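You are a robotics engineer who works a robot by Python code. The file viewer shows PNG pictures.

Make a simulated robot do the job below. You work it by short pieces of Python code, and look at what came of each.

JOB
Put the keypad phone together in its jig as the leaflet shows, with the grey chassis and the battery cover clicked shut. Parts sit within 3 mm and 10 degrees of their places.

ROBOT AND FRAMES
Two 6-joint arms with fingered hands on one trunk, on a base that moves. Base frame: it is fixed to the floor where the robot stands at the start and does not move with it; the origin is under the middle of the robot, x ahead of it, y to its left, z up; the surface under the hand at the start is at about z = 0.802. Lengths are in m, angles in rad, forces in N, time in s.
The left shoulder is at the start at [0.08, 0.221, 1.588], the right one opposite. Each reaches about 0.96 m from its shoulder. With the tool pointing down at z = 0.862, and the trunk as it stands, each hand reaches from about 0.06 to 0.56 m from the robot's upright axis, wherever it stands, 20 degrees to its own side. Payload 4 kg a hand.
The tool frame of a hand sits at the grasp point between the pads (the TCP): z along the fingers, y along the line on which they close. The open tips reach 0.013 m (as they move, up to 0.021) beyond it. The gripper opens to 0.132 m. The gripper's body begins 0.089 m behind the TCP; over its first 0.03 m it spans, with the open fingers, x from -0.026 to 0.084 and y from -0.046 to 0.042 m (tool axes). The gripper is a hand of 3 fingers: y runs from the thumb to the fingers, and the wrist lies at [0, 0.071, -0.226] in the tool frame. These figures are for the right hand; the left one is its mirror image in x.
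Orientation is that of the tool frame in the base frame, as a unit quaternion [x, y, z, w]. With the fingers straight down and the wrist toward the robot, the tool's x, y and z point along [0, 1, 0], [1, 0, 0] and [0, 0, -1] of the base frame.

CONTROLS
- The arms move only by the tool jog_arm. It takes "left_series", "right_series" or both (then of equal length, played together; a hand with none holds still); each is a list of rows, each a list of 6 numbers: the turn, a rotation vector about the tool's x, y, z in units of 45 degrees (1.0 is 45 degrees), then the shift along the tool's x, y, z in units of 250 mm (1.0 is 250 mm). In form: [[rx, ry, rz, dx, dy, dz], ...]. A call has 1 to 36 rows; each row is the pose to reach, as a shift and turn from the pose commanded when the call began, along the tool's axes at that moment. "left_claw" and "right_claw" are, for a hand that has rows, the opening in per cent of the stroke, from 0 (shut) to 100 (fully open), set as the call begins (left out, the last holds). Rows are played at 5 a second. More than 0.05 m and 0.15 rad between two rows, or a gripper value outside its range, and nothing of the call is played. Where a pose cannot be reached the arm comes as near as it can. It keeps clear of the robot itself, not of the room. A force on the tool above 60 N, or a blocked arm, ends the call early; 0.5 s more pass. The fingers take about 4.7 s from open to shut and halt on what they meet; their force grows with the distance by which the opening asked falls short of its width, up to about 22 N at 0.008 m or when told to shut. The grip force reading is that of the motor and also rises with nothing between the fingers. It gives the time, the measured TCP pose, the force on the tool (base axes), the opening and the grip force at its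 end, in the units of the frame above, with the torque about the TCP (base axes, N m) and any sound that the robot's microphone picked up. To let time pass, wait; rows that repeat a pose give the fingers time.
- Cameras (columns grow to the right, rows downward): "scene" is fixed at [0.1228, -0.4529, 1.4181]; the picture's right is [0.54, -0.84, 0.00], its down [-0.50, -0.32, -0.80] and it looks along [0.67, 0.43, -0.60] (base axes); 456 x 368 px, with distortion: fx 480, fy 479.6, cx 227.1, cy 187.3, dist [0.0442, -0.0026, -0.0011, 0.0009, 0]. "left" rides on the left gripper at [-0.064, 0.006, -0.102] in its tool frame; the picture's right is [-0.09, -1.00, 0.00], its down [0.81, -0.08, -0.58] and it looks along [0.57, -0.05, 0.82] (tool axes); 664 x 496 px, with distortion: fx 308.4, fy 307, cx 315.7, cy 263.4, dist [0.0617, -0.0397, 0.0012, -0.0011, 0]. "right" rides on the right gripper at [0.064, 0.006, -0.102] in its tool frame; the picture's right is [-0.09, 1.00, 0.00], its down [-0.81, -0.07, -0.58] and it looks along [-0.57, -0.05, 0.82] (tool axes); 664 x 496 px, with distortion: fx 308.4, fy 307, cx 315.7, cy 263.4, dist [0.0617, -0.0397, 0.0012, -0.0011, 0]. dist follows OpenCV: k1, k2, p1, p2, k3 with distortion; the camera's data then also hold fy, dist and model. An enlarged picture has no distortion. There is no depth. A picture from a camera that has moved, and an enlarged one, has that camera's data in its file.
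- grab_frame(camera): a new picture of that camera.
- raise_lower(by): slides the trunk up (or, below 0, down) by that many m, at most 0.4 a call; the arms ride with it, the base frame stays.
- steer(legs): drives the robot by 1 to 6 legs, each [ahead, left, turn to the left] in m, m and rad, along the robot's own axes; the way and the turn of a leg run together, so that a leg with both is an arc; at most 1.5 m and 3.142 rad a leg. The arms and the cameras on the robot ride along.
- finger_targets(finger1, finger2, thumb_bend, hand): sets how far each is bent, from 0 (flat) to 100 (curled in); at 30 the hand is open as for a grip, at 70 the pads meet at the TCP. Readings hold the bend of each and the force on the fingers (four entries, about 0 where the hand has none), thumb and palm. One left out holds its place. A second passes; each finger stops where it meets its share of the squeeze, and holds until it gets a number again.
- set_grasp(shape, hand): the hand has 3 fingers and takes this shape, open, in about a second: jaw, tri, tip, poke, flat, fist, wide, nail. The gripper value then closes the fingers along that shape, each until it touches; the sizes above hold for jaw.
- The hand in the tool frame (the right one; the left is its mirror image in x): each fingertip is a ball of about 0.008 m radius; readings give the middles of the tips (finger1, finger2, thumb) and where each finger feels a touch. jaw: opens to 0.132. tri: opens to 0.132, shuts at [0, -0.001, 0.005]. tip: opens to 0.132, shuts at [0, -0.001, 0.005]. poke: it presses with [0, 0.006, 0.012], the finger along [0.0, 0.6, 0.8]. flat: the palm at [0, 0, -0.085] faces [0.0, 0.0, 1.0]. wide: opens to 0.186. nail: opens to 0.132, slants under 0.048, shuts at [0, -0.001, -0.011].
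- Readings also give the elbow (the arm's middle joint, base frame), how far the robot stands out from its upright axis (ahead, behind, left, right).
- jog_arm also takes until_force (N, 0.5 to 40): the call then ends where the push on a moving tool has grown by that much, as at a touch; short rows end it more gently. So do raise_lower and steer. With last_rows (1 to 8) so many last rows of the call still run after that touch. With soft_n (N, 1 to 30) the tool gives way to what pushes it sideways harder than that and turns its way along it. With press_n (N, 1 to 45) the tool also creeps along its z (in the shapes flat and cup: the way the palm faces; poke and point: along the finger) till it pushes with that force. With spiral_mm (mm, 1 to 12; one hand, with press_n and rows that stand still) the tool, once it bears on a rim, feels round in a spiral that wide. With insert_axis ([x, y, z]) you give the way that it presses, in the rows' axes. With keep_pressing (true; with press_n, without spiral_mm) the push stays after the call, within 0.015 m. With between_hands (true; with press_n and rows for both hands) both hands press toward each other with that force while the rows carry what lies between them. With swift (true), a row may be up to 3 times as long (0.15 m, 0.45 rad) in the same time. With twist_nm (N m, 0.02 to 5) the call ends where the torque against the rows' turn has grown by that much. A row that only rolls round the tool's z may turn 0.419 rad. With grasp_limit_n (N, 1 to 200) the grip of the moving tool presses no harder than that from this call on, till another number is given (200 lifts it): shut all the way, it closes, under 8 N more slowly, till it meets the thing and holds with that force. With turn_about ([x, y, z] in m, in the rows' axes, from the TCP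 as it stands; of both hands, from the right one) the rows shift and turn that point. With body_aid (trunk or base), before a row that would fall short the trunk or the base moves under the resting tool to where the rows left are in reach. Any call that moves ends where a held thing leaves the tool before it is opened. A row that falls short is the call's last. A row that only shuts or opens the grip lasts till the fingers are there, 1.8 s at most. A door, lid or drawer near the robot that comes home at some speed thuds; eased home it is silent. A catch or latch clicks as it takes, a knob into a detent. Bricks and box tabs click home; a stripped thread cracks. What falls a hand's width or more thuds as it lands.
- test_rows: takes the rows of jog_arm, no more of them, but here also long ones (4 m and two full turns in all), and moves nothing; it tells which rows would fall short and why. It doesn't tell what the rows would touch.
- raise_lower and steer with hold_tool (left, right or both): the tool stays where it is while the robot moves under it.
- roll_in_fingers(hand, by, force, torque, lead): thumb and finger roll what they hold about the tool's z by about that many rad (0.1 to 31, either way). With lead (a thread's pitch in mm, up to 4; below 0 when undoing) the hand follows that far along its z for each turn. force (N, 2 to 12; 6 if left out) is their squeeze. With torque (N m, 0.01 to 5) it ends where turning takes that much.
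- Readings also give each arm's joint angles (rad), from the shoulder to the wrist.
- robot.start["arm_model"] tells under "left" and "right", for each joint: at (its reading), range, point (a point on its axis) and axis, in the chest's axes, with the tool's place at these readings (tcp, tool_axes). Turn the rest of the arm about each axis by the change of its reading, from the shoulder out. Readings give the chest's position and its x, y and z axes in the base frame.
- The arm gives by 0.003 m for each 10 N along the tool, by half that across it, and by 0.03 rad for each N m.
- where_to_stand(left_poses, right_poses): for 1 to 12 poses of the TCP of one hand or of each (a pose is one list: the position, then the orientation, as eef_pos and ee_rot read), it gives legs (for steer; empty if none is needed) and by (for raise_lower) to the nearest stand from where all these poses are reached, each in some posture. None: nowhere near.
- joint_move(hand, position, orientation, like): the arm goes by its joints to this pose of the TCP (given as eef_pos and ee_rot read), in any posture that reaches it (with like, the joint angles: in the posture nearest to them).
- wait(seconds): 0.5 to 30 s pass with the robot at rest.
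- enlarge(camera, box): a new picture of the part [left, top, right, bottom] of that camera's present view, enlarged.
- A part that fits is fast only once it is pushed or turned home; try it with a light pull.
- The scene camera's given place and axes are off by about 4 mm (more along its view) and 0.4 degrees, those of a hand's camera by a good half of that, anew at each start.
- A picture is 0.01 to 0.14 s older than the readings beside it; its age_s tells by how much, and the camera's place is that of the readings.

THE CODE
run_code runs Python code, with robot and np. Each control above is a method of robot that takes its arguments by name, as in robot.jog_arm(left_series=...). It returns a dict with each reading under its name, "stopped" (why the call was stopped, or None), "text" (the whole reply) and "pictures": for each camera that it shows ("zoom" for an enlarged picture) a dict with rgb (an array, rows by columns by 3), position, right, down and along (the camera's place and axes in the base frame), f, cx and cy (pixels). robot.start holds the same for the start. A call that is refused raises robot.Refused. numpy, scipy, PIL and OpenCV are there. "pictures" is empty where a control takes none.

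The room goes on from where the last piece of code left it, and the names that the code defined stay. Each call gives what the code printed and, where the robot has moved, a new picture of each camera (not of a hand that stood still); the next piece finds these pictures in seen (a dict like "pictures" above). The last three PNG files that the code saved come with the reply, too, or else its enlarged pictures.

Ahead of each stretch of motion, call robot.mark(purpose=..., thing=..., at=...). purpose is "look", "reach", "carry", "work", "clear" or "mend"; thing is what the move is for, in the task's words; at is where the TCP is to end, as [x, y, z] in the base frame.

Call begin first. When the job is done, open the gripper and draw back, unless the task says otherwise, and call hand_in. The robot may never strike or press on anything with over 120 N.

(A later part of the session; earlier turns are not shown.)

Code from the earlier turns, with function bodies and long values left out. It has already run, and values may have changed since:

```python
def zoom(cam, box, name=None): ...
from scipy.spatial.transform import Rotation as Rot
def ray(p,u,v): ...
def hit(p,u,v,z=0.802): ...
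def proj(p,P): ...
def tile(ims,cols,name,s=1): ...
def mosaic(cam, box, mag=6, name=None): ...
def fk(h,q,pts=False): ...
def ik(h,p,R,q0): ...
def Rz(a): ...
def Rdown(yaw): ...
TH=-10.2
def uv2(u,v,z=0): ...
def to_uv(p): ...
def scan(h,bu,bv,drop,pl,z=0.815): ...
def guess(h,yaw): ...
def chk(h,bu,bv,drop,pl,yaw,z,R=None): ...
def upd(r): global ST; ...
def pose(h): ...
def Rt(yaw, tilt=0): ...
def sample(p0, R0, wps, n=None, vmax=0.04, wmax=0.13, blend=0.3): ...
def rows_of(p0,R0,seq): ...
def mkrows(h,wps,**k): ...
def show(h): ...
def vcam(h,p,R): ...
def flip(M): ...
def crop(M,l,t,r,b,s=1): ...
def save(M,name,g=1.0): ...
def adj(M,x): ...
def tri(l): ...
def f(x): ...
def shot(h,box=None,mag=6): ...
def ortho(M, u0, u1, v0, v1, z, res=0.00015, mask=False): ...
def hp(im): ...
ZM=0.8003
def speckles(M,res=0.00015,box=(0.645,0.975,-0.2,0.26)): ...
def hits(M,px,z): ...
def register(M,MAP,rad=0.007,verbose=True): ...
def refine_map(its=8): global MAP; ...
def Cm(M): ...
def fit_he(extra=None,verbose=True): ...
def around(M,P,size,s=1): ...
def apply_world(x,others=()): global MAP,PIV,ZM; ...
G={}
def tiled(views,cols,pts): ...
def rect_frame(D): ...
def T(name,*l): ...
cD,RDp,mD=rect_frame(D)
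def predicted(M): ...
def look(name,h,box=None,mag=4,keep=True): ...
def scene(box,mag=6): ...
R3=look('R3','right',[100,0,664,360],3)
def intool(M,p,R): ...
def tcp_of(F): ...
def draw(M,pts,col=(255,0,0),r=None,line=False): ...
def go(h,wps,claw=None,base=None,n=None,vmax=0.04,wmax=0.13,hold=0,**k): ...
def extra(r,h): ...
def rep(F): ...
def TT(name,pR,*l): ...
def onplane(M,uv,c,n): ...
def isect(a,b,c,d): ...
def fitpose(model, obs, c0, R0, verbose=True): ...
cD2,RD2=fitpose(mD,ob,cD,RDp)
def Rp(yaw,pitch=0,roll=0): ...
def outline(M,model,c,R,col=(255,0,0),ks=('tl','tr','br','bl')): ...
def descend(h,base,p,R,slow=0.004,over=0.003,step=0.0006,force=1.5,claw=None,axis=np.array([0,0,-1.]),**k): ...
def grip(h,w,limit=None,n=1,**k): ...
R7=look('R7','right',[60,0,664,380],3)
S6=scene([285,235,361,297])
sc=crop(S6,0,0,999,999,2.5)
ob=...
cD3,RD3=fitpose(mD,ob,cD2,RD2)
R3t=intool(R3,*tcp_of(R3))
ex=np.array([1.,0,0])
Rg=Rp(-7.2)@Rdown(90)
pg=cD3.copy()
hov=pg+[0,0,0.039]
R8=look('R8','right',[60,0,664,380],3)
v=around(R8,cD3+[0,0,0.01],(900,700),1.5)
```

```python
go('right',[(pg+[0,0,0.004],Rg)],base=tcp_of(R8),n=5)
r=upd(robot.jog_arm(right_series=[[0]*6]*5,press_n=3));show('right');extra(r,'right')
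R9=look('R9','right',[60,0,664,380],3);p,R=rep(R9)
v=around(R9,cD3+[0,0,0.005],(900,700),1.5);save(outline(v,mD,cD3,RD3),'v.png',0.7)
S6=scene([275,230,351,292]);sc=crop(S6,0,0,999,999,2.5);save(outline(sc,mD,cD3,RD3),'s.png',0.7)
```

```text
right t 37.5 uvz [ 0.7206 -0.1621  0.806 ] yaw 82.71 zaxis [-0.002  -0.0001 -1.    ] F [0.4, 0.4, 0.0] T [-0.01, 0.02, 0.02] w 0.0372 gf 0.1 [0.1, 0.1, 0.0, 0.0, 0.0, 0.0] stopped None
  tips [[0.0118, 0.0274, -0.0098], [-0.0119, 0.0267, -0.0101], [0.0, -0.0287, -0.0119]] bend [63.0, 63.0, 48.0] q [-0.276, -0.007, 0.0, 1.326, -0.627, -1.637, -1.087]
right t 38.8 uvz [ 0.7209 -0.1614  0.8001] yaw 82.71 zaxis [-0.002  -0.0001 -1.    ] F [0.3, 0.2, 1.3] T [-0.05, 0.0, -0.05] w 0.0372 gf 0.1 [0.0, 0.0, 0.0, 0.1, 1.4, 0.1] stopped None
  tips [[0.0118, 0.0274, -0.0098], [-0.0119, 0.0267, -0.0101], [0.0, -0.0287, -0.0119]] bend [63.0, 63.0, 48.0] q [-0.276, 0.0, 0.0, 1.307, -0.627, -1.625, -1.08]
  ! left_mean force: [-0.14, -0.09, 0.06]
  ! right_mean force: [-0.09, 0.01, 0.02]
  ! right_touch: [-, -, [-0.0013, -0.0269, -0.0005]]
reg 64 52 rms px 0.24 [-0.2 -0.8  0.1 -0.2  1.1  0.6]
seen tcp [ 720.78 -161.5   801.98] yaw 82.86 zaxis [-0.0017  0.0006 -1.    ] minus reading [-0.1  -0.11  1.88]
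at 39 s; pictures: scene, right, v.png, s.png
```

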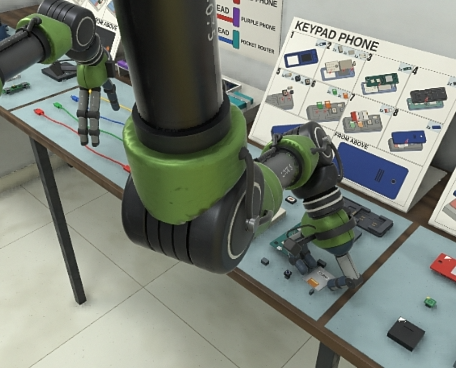

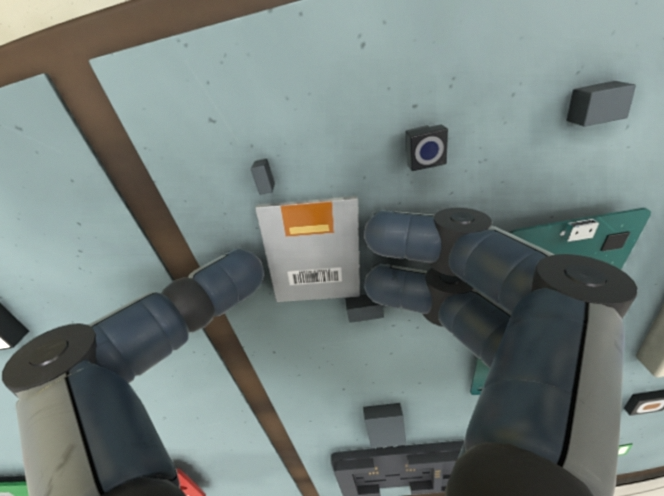

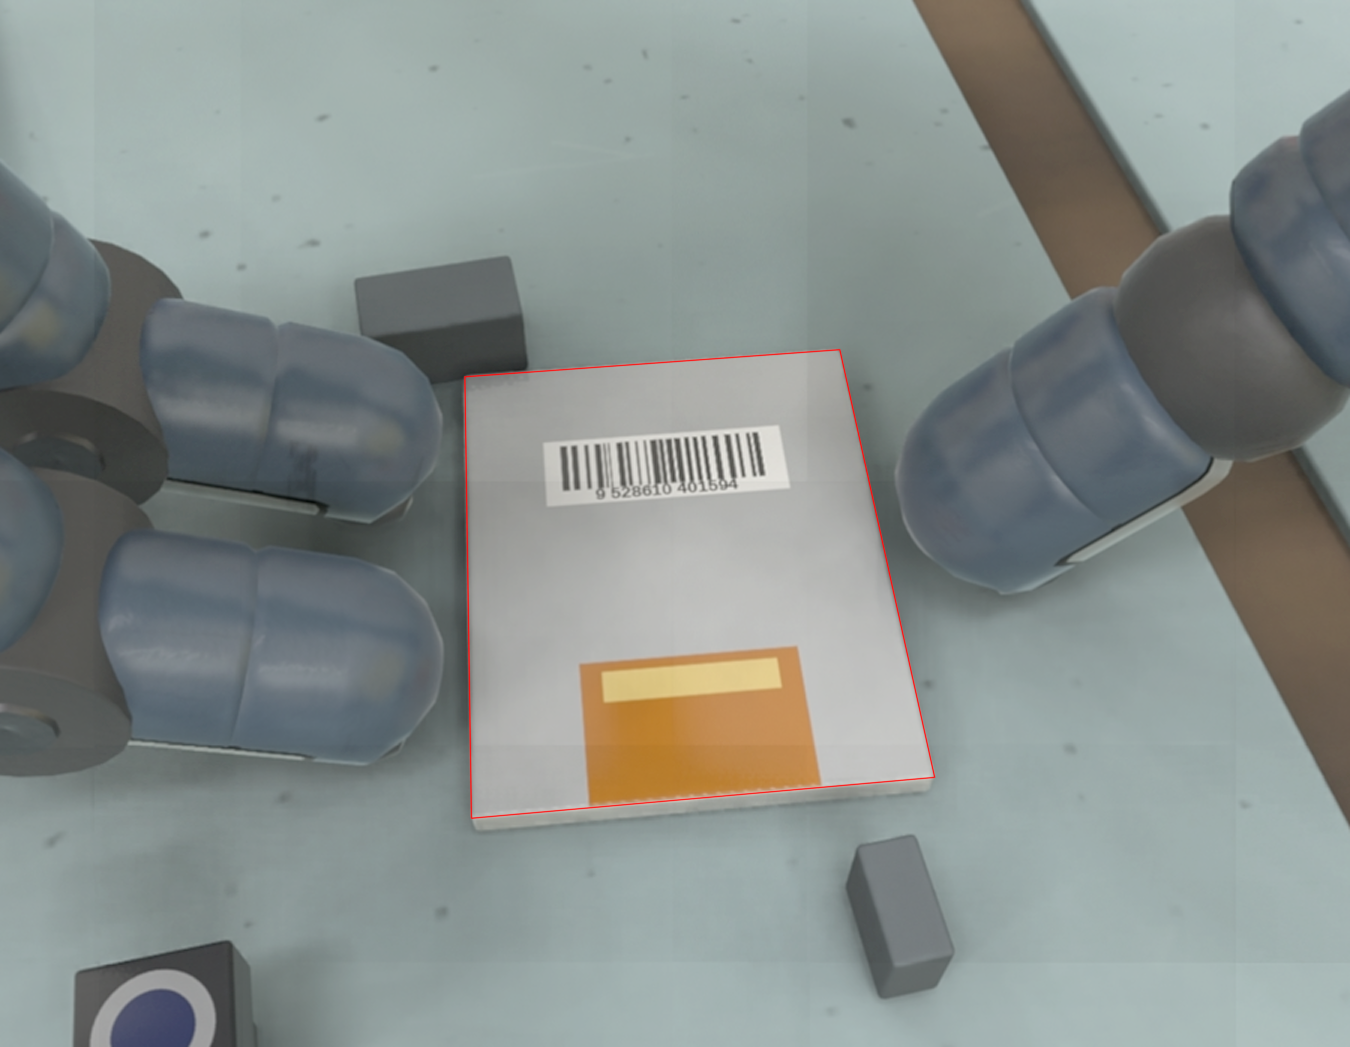

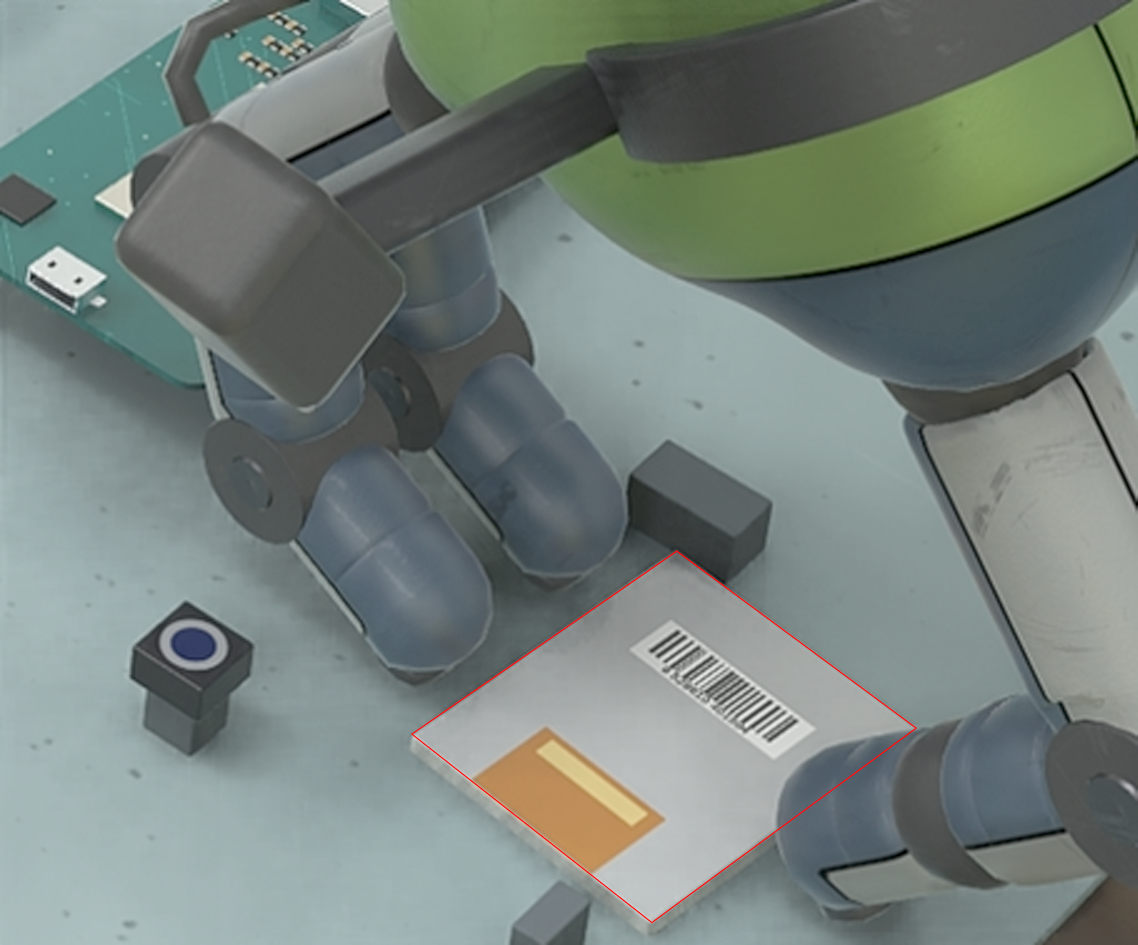

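```python
grip('right',0.0,5,n=8,press_n=3)
R10=look('R10','right',[60,0,664,380],3);p,R=rep(R10)
v=around(R10,cD3+[0,0,0.005],(900,700),1.5);save(outline(v,mD,cD3,RD3),'v.png',0.7)
S6=scene([275,230,351,292]);sc=crop(S6,0,0,999,999,2.5);save(outline(sc,mD,cD3,RD3),'s.png',0.7)
```

```text
right t 41.6 uvz [ 0.7209 -0.1614  0.8001] yaw 82.71 zaxis [-0.002  -0.0001 -1.    ] F [0.1, -0.5, 3.6] T [-0.1, 0.03, 0.0] w 0.0247 gf 5.1 [2.8, 2.7, 0.0, 0.0, 8.4, 0.0] stopped None
  tips [[0.0122, 0.0212, -0.0102], [-0.0115, 0.0215, -0.0094], [0.0005, -0.0211, -0.0118]] bend [67.0, 67.0, 48.0] q [-0.276, 0.0, 0.0, 1.307, -0.627, -1.627, -1.079]
  ! left_mean force: [0.03, -0.07, 0.03]
  ! right_mean force: [0.23, -0.2, 2.78]
  ! right_touch: [[0.0118, 0.0171, -0.0034], [-0.0112, 0.0167, -0.0039], [0.0002, -0.019, -0.0033]]
reg 65 52 rms px 0.27 [-0.3 -0.9  0.1 -0.2  1.1  0.4]
seen tcp [ 720.72 -161.59  801.95] yaw 82.86 zaxis [-0.0013 -0.0008 -1.    ] minus reading [-0.15 -0.2   1.85]
at 42 s; pictures: scene, right, v.png, s.png
```

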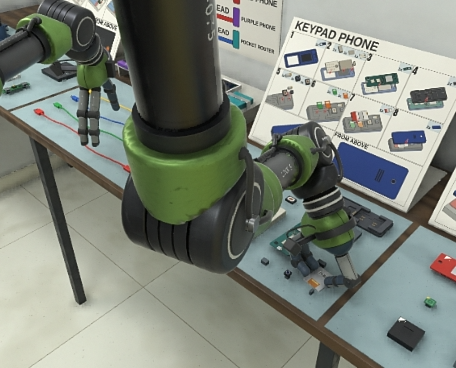

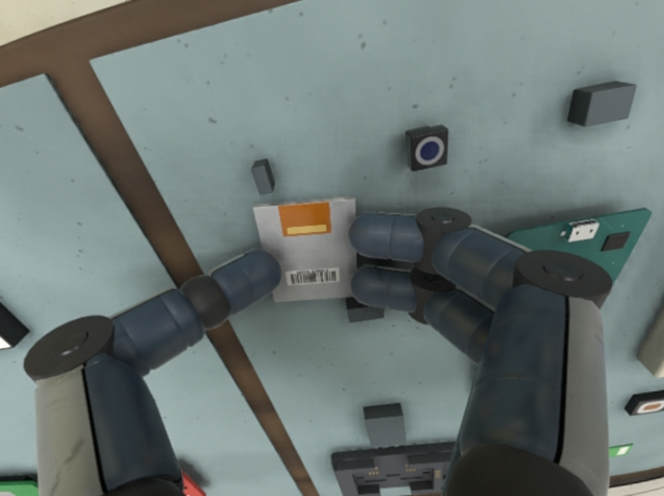

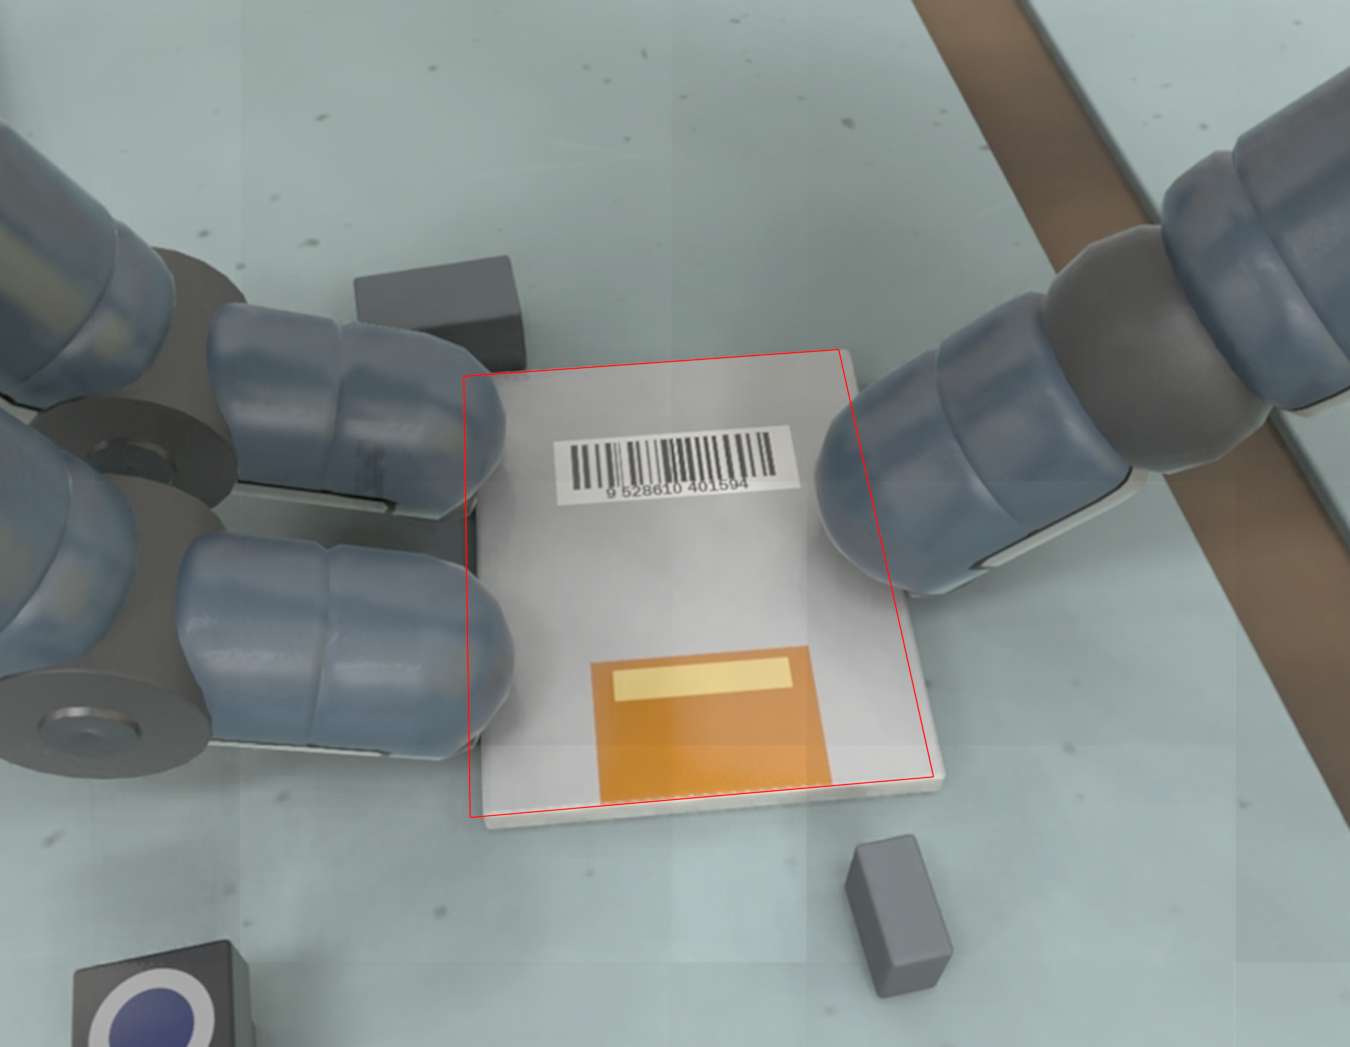

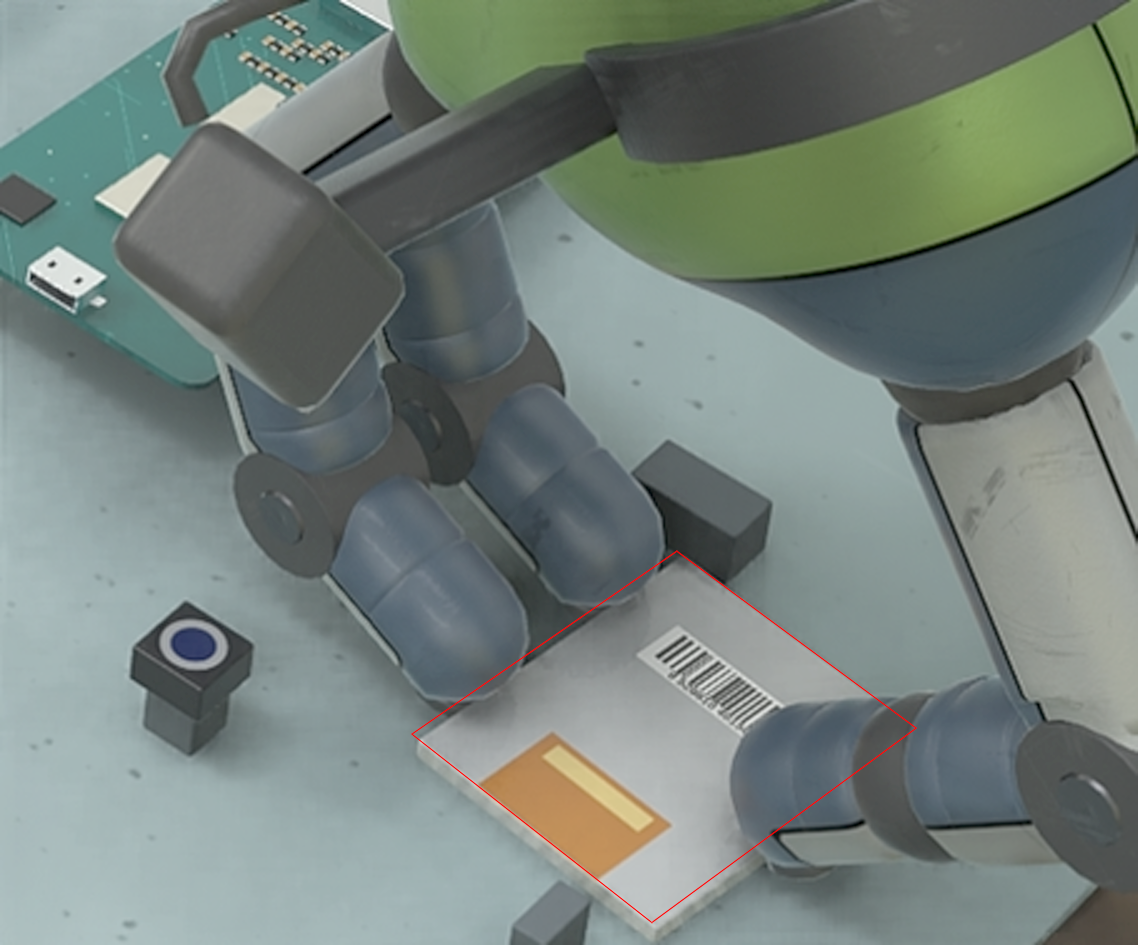

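```python
JY=-0.40
DP=uv2(0.7620,0.0241,0.8205)
robot.mark(purpose='carry',thing='display',at=(DP+[0,0,0.002]).tolist())
def lift(h,d,step=0.008):
    p0,R0=pose(h);zs=[0.003];
    while zs[-1]<d-1e-6: zs.append(min(d,zs[-1]+step))
    r=upd(robot.jog_arm(**{h+'_series':rows_of(p0,R0,[(p0+[0,0,z],R0) for z in zs])}));show(h);extra(r,h);return r
lift('right',0.027)
R11=look('R11','right',[60,0,664,380],3);p,R=rep(R11)
v=around(R11,p+[0,0,0.005],(900,700),1.5);save(v,'v.png',0.7)
```

```text
right t 43.0 uvz [ 0.72   -0.1623  0.8271] yaw 82.71 zaxis [-0.0021  0.0019 -1.    ] F [-0.2, -0.1, 0.1] T [0.01, 0.01, -0.02] w 0.0243 gf 5.2 [2.4, 2.4, 0.0, 0.0, 5.4, 0.1] stopped None
  tips [[0.0122, 0.0212, -0.0102], [-0.0115, 0.0215, -0.0094], [0.0005, -0.0211, -0.0118]] bend [67.0, 67.0, 48.0] q [-0.274, -0.024, 0.0, 1.412, -0.63, -1.689, -1.127]
  ! right_touch: [[0.0122, 0.0165, -0.0027], [-0.0128, 0.0159, -0.0032], [0.0003, -0.0201, -0.0021]]
reg 103 88 rms px 0.26 [-0.4 -1.8 -1.3 -1.1  1.3  1.5]
seen tcp [ 720.69 -162.    826.92] yaw 82.85 zaxis [-0.0018  0.0008 -1.    ] minus reading [ 0.68  0.26 -0.18]
at 43 s; pictures: scene, right, v.png
```

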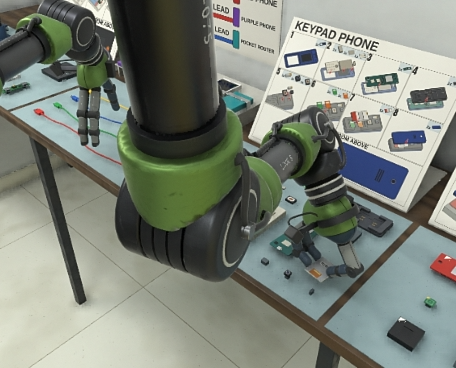

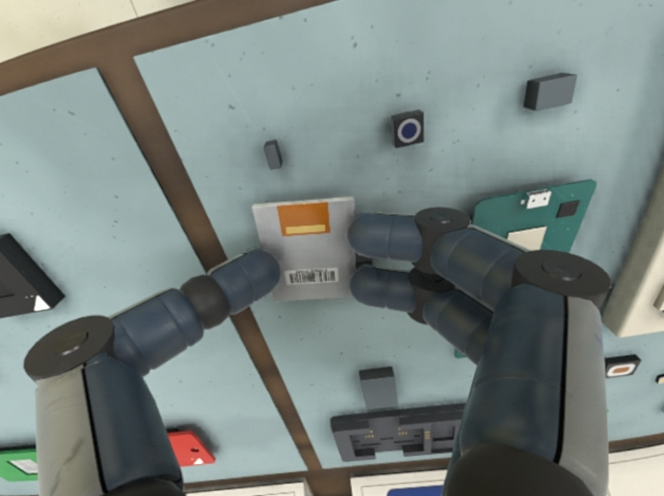

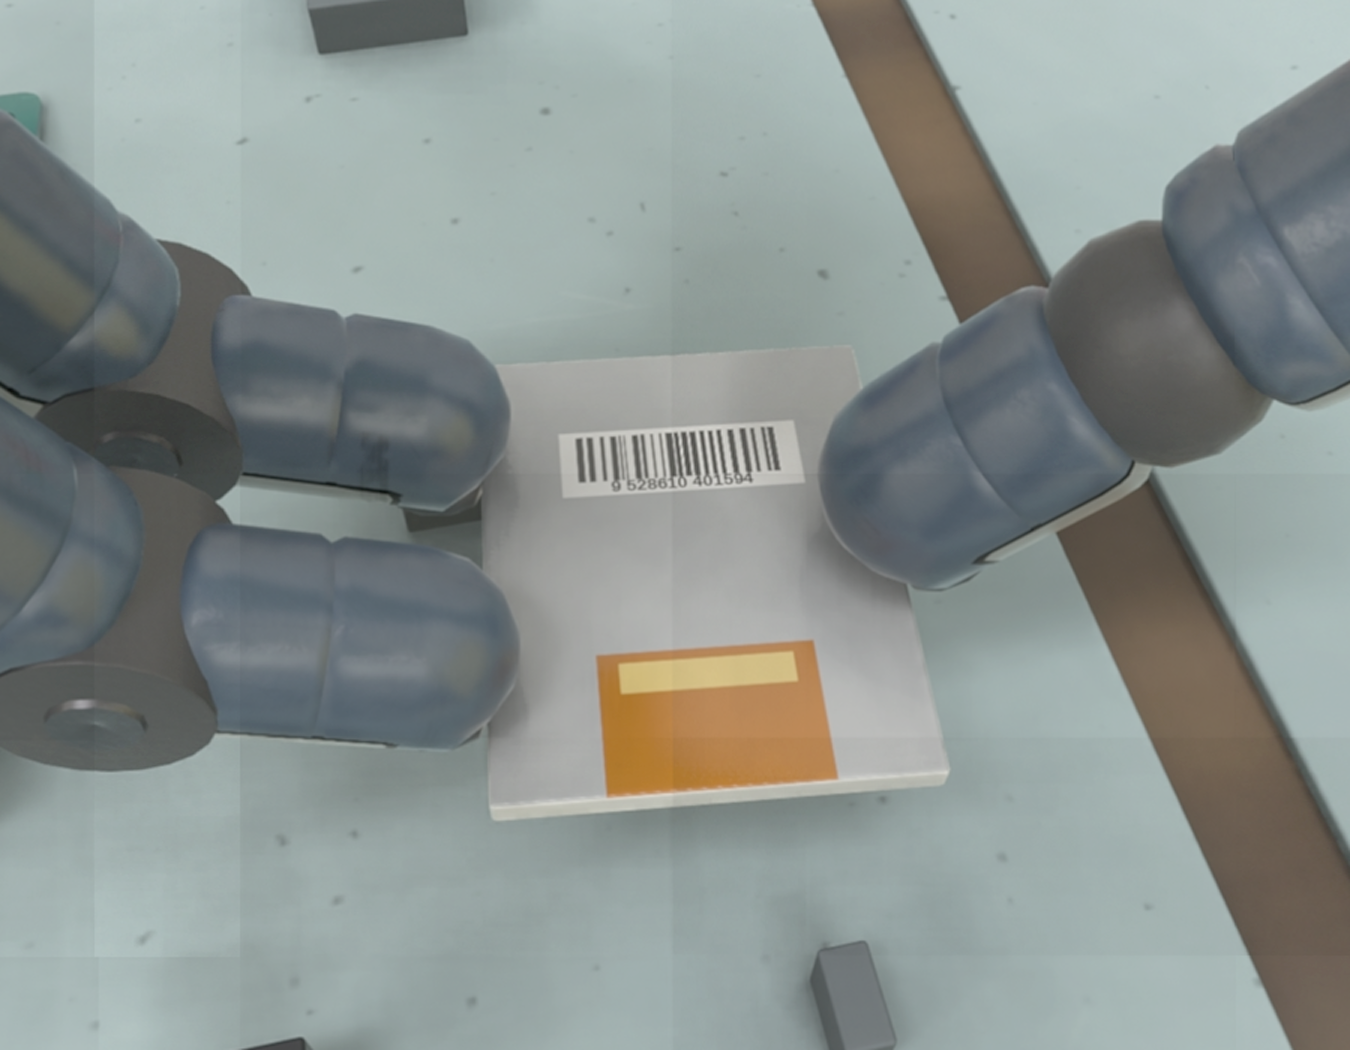

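```python
S6=scene([280,240,356,302]);sc=crop(S6,0,0,999,999,3)
ob=[('tr',v,(853,346)),('bl',v,(489,805)),('br',v,(950,770)),('o1',v,(596,656)),('o2',v,(814,640)),('o3',v,(838,778)),('o4',v,(607,795)),('l1',v,(558,434)),('l2',v,(794,420)),('l3',v,(805,483)),('l4',v,(562,498))]
c,Rr_=fitpose(mD,ob,cD3+[0,0,0.025],RD3)
print('in tool',R.T@(c-p)*1000)
save(draw(outline(sc,mD,c,Rr_),[c+Rr_@mD[k] for k in mD],(0,255,0)),'s.png',0.7)
```

```text
centre [ 719.83 -163.22  829.15] ypr [-7.21  0.31  1.15] rms 0.8 max 1.6
in tool [ 0.707  -1.3113 -2.2262]
at 43 s; pictures: s.png
```

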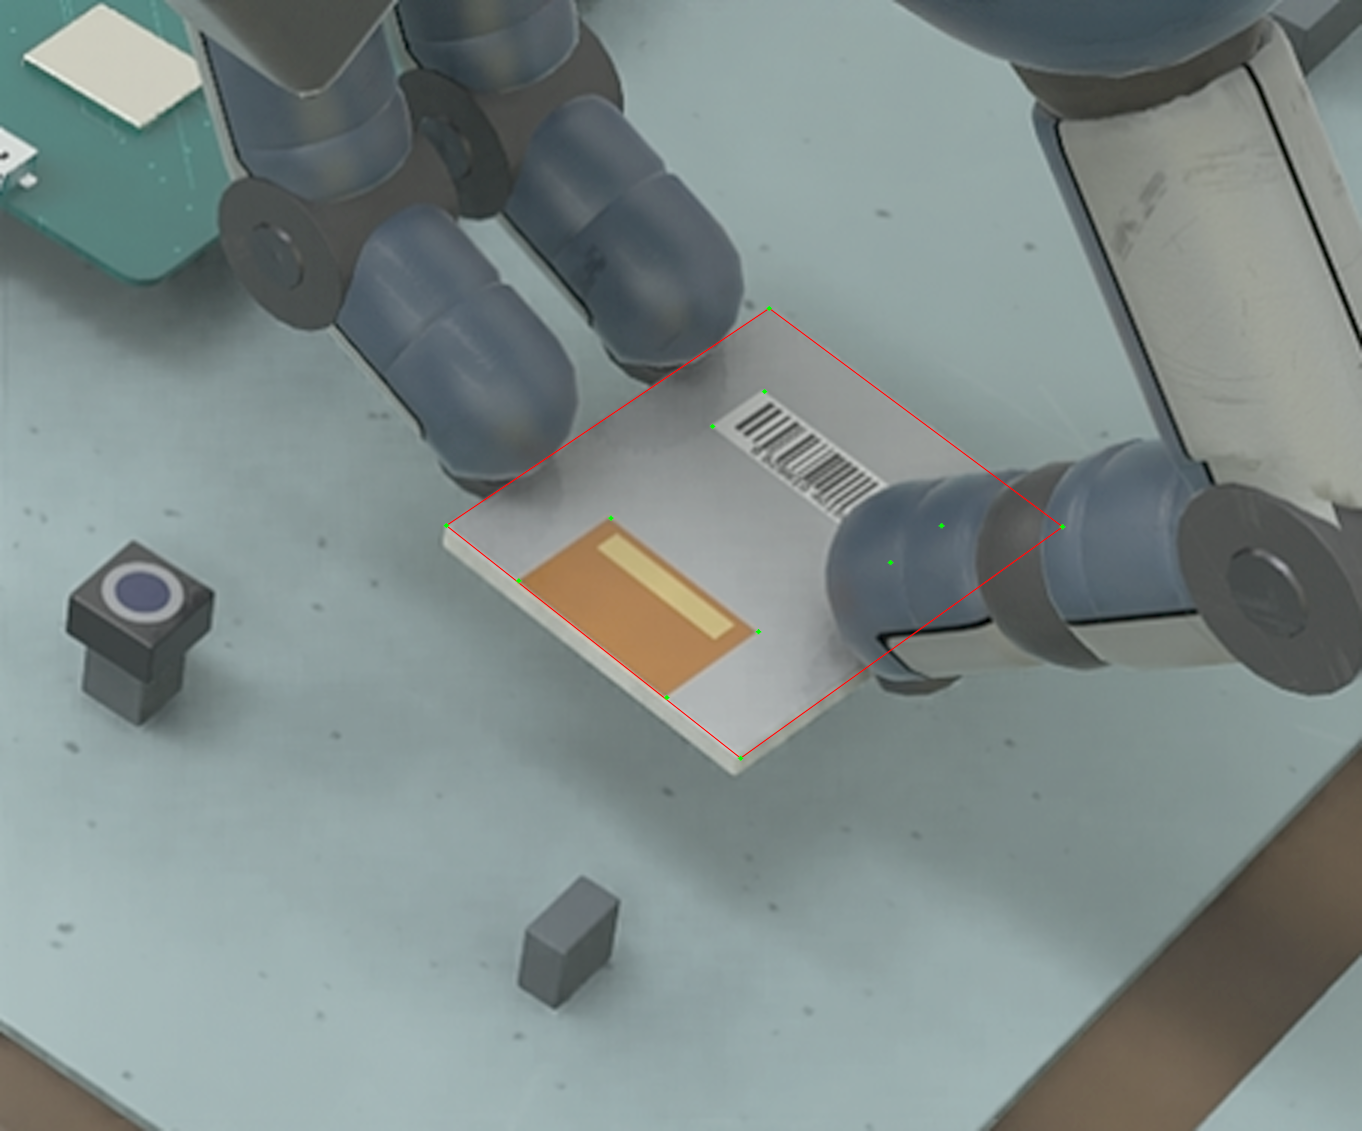

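```python
def inhand(c,Rc,pR): return pR[1].T@(c-pR[0]),pR[1].T@Rc
def tcp_for(c,Rc,IH):
    R=Rc@IH[1].T;return c-R@IH[0],R
def part_at(pR,IH,verbose=True):
    c,R=pR[0]+pR[1]@IH[0],pR[1]@IH[1]
    if verbose: print('part',(to_uv(c)*1000).round(2),'ypr',Rot.from_matrix(Rz(-TH)@R).as_euler('ZYX',degrees=True).round(2))
    return c,R
IH=inhand(c,Rr_,(p,R))
print('pocket',to_uv(np.mean([G['dp_'+k] for k in('tl','tr','bl','br')],0))*1000)
pt,Rt_=tcp_for(DP+[0,0,0.0026+0.005],Rp(JY),IH)
wps=[(p+uv2(0.004,0.02,0.018),R),(pt+uv2(-0.002,-0.01,0.018),Rt_),(pt,Rt_,0.01)]
t=robot.test_rows(right_series=rows_of(p,R,sample(p,R,wps,vmax=0.025)))['text'];print(t)
if 'fall short' not in t:
    go('right',wps,base=(p,R),vmax=0.025)
    R12=look('R12','right',[0,0,664,420],3);p,R=rep(R12);c,Rc=part_at((p,R),IH)
    def zview(F,P,size,mag=6):
        h=F['hand'];q=proj(F,P)[0];x=(q[0]-F['cx'])/F['f'];y=(q[1]-F['cy'])/F['f']
        u,w=315.7-x*308.4,263.4-y*307
        Z=shot(h,[u-size[0]/2,w-size[1]/2,u+size[0]/2,w+size[1]/2],mag)
        for k in('position','right','down','along'):Z[k]=F[k]
        return Z
    def pocket(M,pre,col=(0,255,0)): return draw(M,[G[pre+'_'+k] for k in('tl','tr','br','bl')],col,line=True)
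    v=crop(zview(R12,c,(180,140)),0,0,9999,9999,1.4);save(pocket(outline(v,mD,c,Rc),'dp'),'v.png',0.7)
```

```text
pocket [762.0351  24.1024 820.4693]
every row is in reach
right fingertips at the last pose, as now bent (base frame): [[0.747, -0.087, 0.835], [0.771, -0.091, 0.835], [0.751, -0.13, 0.838]]
right t 45.7 uvz [0.7631 0.0263 0.8262] yaw 89.65 zaxis [-0.0044 -0.0184 -0.9998] F [0.2, -0.7, 0.5] T [0.0, -0.04, 0.02] w 0.0242 gf 4.9 [2.4, 2.4, 0.0, 0.1, 5.4, 0.0] stopped None
  tips [[0.0122, 0.0212, -0.0102], [-0.0115, 0.0215, -0.0094], [0.0005, -0.0211, -0.0118]] bend [67.0, 67.0, 48.0] q [-0.648, 0.344, 0.0, 0.927, -0.545, -1.742, -0.857]
  ! right_touch: [[0.0121, 0.0155, -0.0027], [-0.0117, 0.0162, -0.003], [-0.0002, -0.0205, -0.0022]]
reg 115 110 rms px 0.23 [ 0.1 -0.3 -1.1 -0.  -0.4  0.4]
seen tcp [761.28  25.87 826.48] yaw 89.68 zaxis [-0.0027 -0.0178 -0.9998] minus reading [-1.81 -0.48  0.28]
part [760.57  24.61 828.73] ypr [-0.38  0.35  0.1 ]
at 46 s; pictures: scene, right, v.png
```

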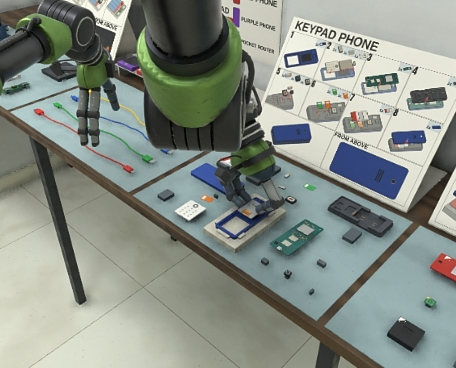

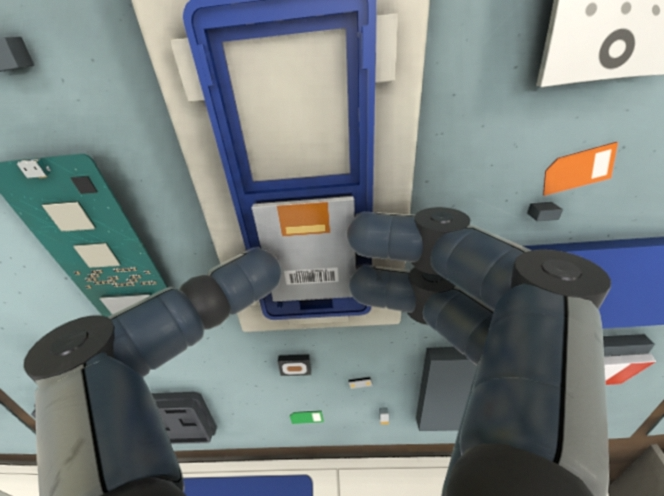

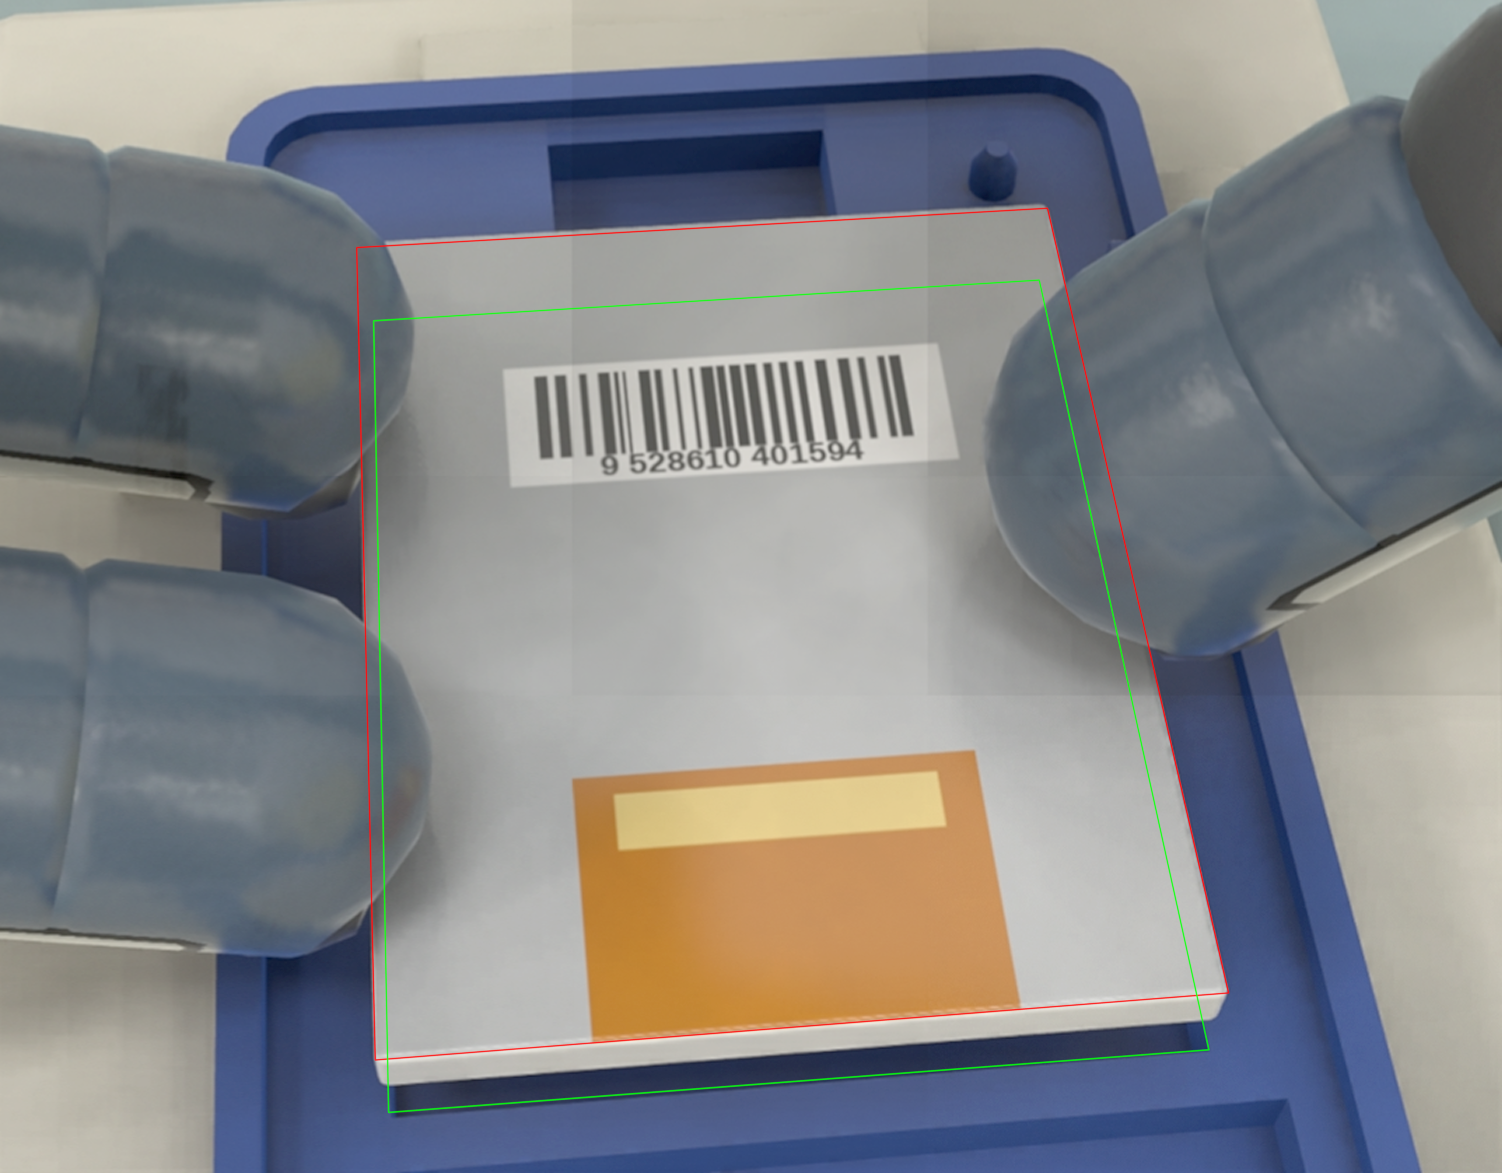

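```python
DP=uv2(0.7619,0.0241,0.8205)
NV=[12]
def peek(h='right',box=[0,0,664,420],mag=3):
    NV[0]+=1;F=look(h[0].upper()+'v%d'%NV[0],h,box,mag);return F,rep(F)
pt,Rt_=tcp_for(DP+[0,0,0.0026+0.001],Rp(JY),IH)
go('right',[(pt,Rt_)],base=(p,R),n=3)
F,pR=peek();c,Rc=part_at(pR,IH)
v=crop(zview(F,c,(180,140)),0,0,9999,9999,1.2);save(pocket(outline(v,mD,c,Rc),'dp'),'v.png',0.7)
```

```text
right t 46.7 uvz [0.7639 0.0246 0.8227] yaw 89.53 zaxis [ 0.0075 -0.0174 -0.9998] F [0.9, -0.3, -0.1] T [-0.01, 0.0, -0.05] w 0.0243 gf 4.6 [2.8, 2.9, 0.0, 0.1, 6.2, 0.0] stopped None
  tips [[0.0122, 0.0212, -0.0102], [-0.0115, 0.0215, -0.0094], [0.0005, -0.0211, -0.0118]] bend [67.0, 67.0, 48.0] q [-0.648, 0.351, 0.0, 0.902, -0.548, -1.723, -0.843]
  ! right_touch: [[0.0121, 0.0164, -0.003], [-0.0116, 0.0167, -0.0023], [-0.0012, -0.02, -0.0018]]
reg 108 106 rms px 0.24 [-0.7 -1.2 -0.2  0.1  0.6  2.1]
seen tcp [763.36  25.39 822.11] yaw 89.65 zaxis [ 0.007  -0.0193 -0.9998] minus reading [-0.56  0.83 -0.59]
part [762.63  24.13 824.36] ypr [-0.41 -0.21  0.02]
at 47 s; pictures: scene, right, v.png
```

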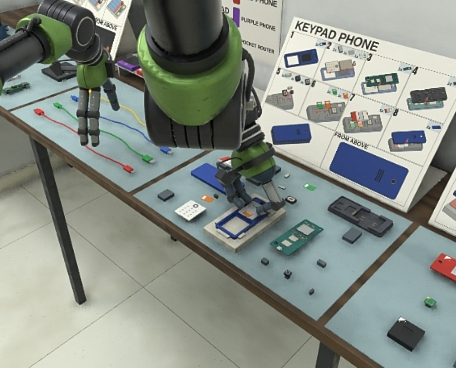

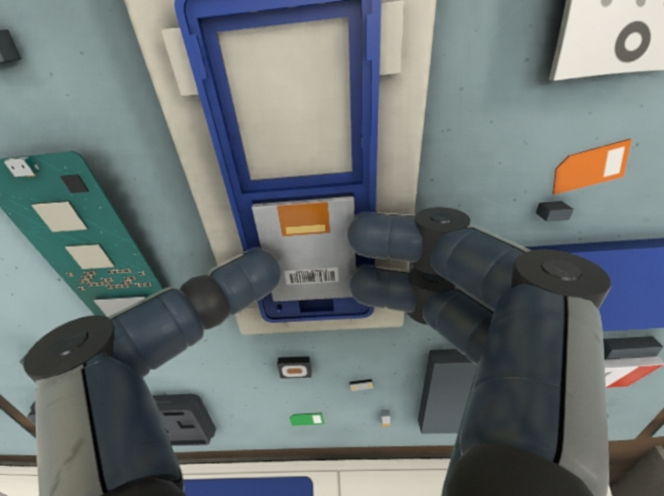

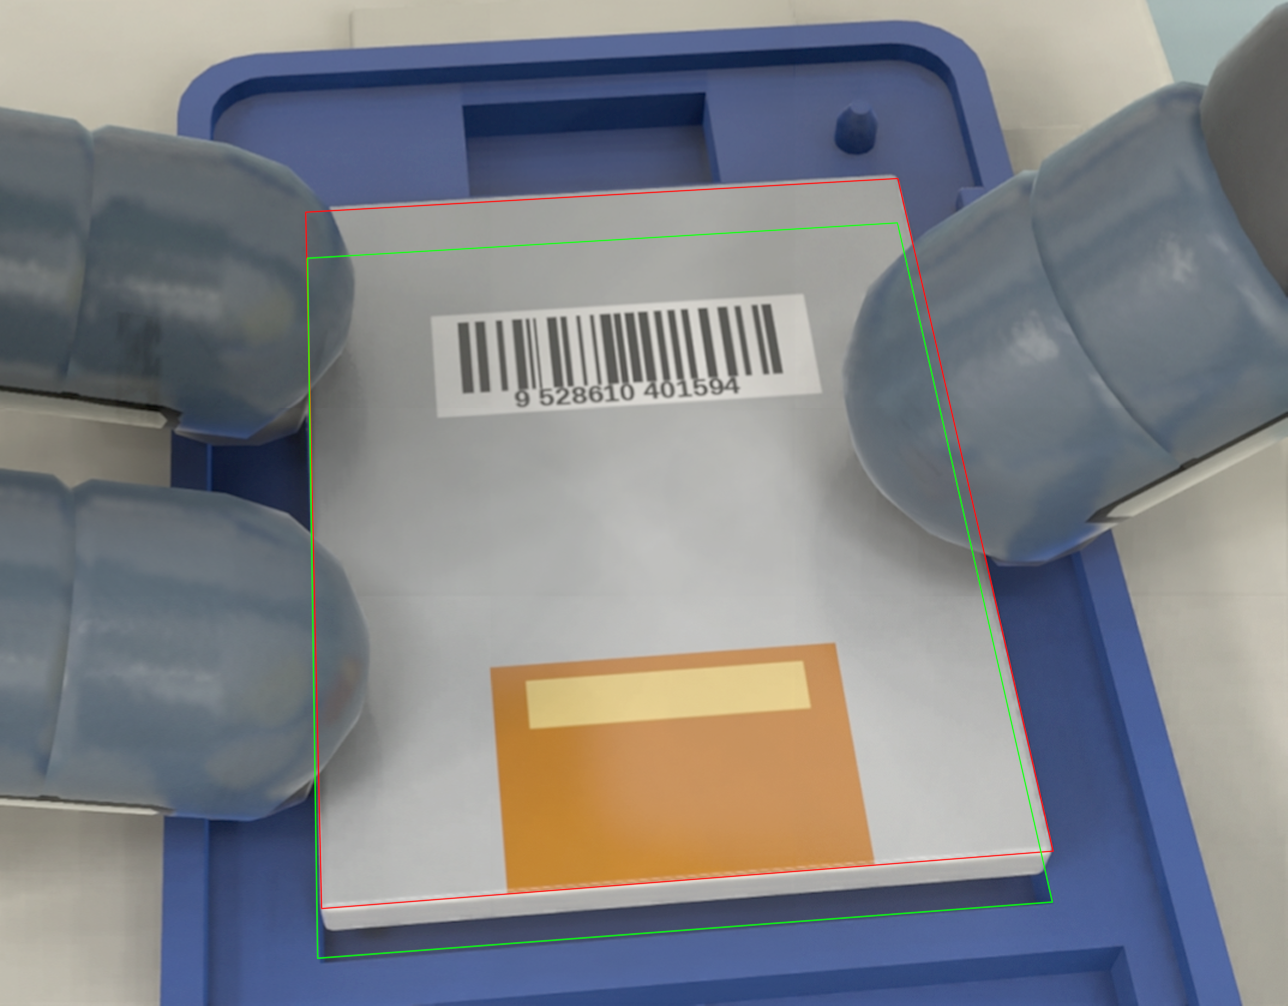

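```python
def nudge(h,pR,du=0,dv=0,dz=0,yaw=0,n=2,about=None,**k):
    p,R=pR;Rn=Rz(yaw)@R;a=p if about is None else about
    return go(h,[(a+Rz(yaw)@(p-a)+uv2(du,dv,dz)/1000,Rn)],base=pR,n=n,**k)
nudge('right',pR,-0.7,0,-1.3)
F,pR=peek();c,Rc=part_at(pR,IH)
v=crop(zview(F,c,(180,140)),0,0,9999,9999,1.2);save(pocket(outline(v,mD,c,Rc),'dp'),'v.png',0.7)
```

```text
right t 47.5 uvz [0.7626 0.0258 0.8198] yaw 89.53 zaxis [ 0.0075 -0.0174 -0.9998] F [0.0, -0.6, 0.9] T [0.0, 0.03, -0.01] w 0.0249 gf 5.5 [4.0, 3.0, 0.0, 0.0, 6.7, 0.1] stopped None
  tips [[0.0122, 0.0212, -0.0102], [-0.0115, 0.0215, -0.0094], [0.0005, -0.0211, -0.0118]] bend [67.0, 67.0, 48.0] q [-0.649, 0.353, 0.0, 0.897, -0.548, -1.719, -0.84]
  ! right_touch: [[0.0126, 0.0189, -0.0033], [-0.012, 0.0165, -0.0023], [-0.0001, -0.0201, -0.0015]]
reg 117 111 rms px 0.24 [ 0.6 -1.2  0.   0.6 -1.2  0.8]
seen tcp [763.13  25.7  821.13] yaw 89.63 zaxis [ 0.0074 -0.0188 -0.9998] minus reading [ 0.54 -0.05  1.33]
part [762.4   24.44 823.37] ypr [-0.42 -0.23  0.04]
at 47 s; pictures: scene, v.png
```

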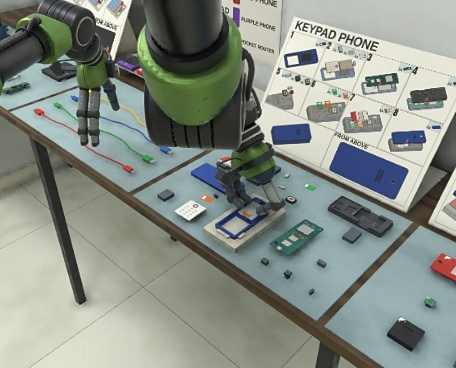

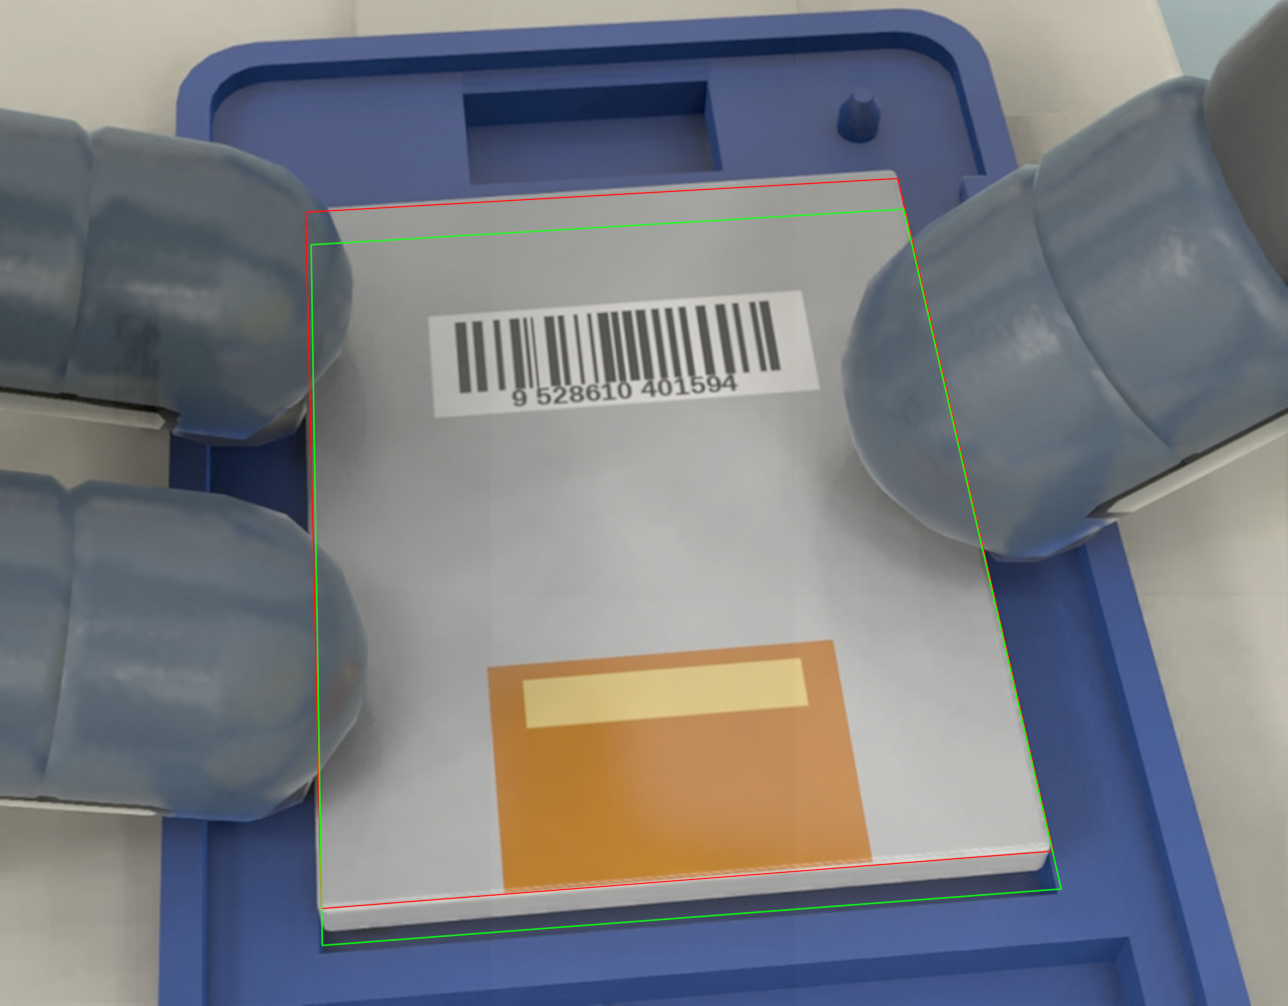

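```python
nudge('right',pR,-0.7,-0.4,0.1)
F,pR=peek();c,Rc=part_at(pR,IH)
v=crop(zview(F,c,(180,140)),0,0,9999,9999,1.2);save(pocket(outline(v,mD,c,Rc),'dp'),'v.png',0.7)
S6=scene([215,180,291,242]);sc=crop(S6,0,0,999,999,3);save(sc,'s.png',0.7)
```

```text
right t 48.5 uvz [0.7624 0.0257 0.8208] yaw 89.64 zaxis [ 0.0097 -0.0192 -0.9998] F [-0.1, -0.8, 0.9] T [0.06, 0.0, 0.0] w 0.0249 gf 4.7 [4.7, 3.3, 0.1, 0.1, 6.8, 0.0] stopped None
  tips [[0.0122, 0.0212, -0.0102], [-0.0115, 0.0215, -0.0094], [0.0005, -0.0211, -0.0118]] bend [67.0, 67.0, 48.0] q [-0.648, 0.349, 0.0, 0.902, -0.546, -1.719, -0.841]
  ! right_touch: [[0.0122, 0.0176, -0.0026], [-0.0122, 0.0168, -0.0038], [-0.0006, -0.0204, -0.0018]]
reg 117 112 rms px 0.22 [-0.5 -0.7 -0.6 -0.6  1.9  2. ]
seen tcp [762.48  25.25 820.95] yaw 89.62 zaxis [ 0.0071 -0.0177 -0.9998] minus reading [ 0.08 -0.46  0.15]
part [761.75  23.99 823.19] ypr [-0.43 -0.22  0.1 ]
at 48 s; pictures: scene, v.png, s.png
```

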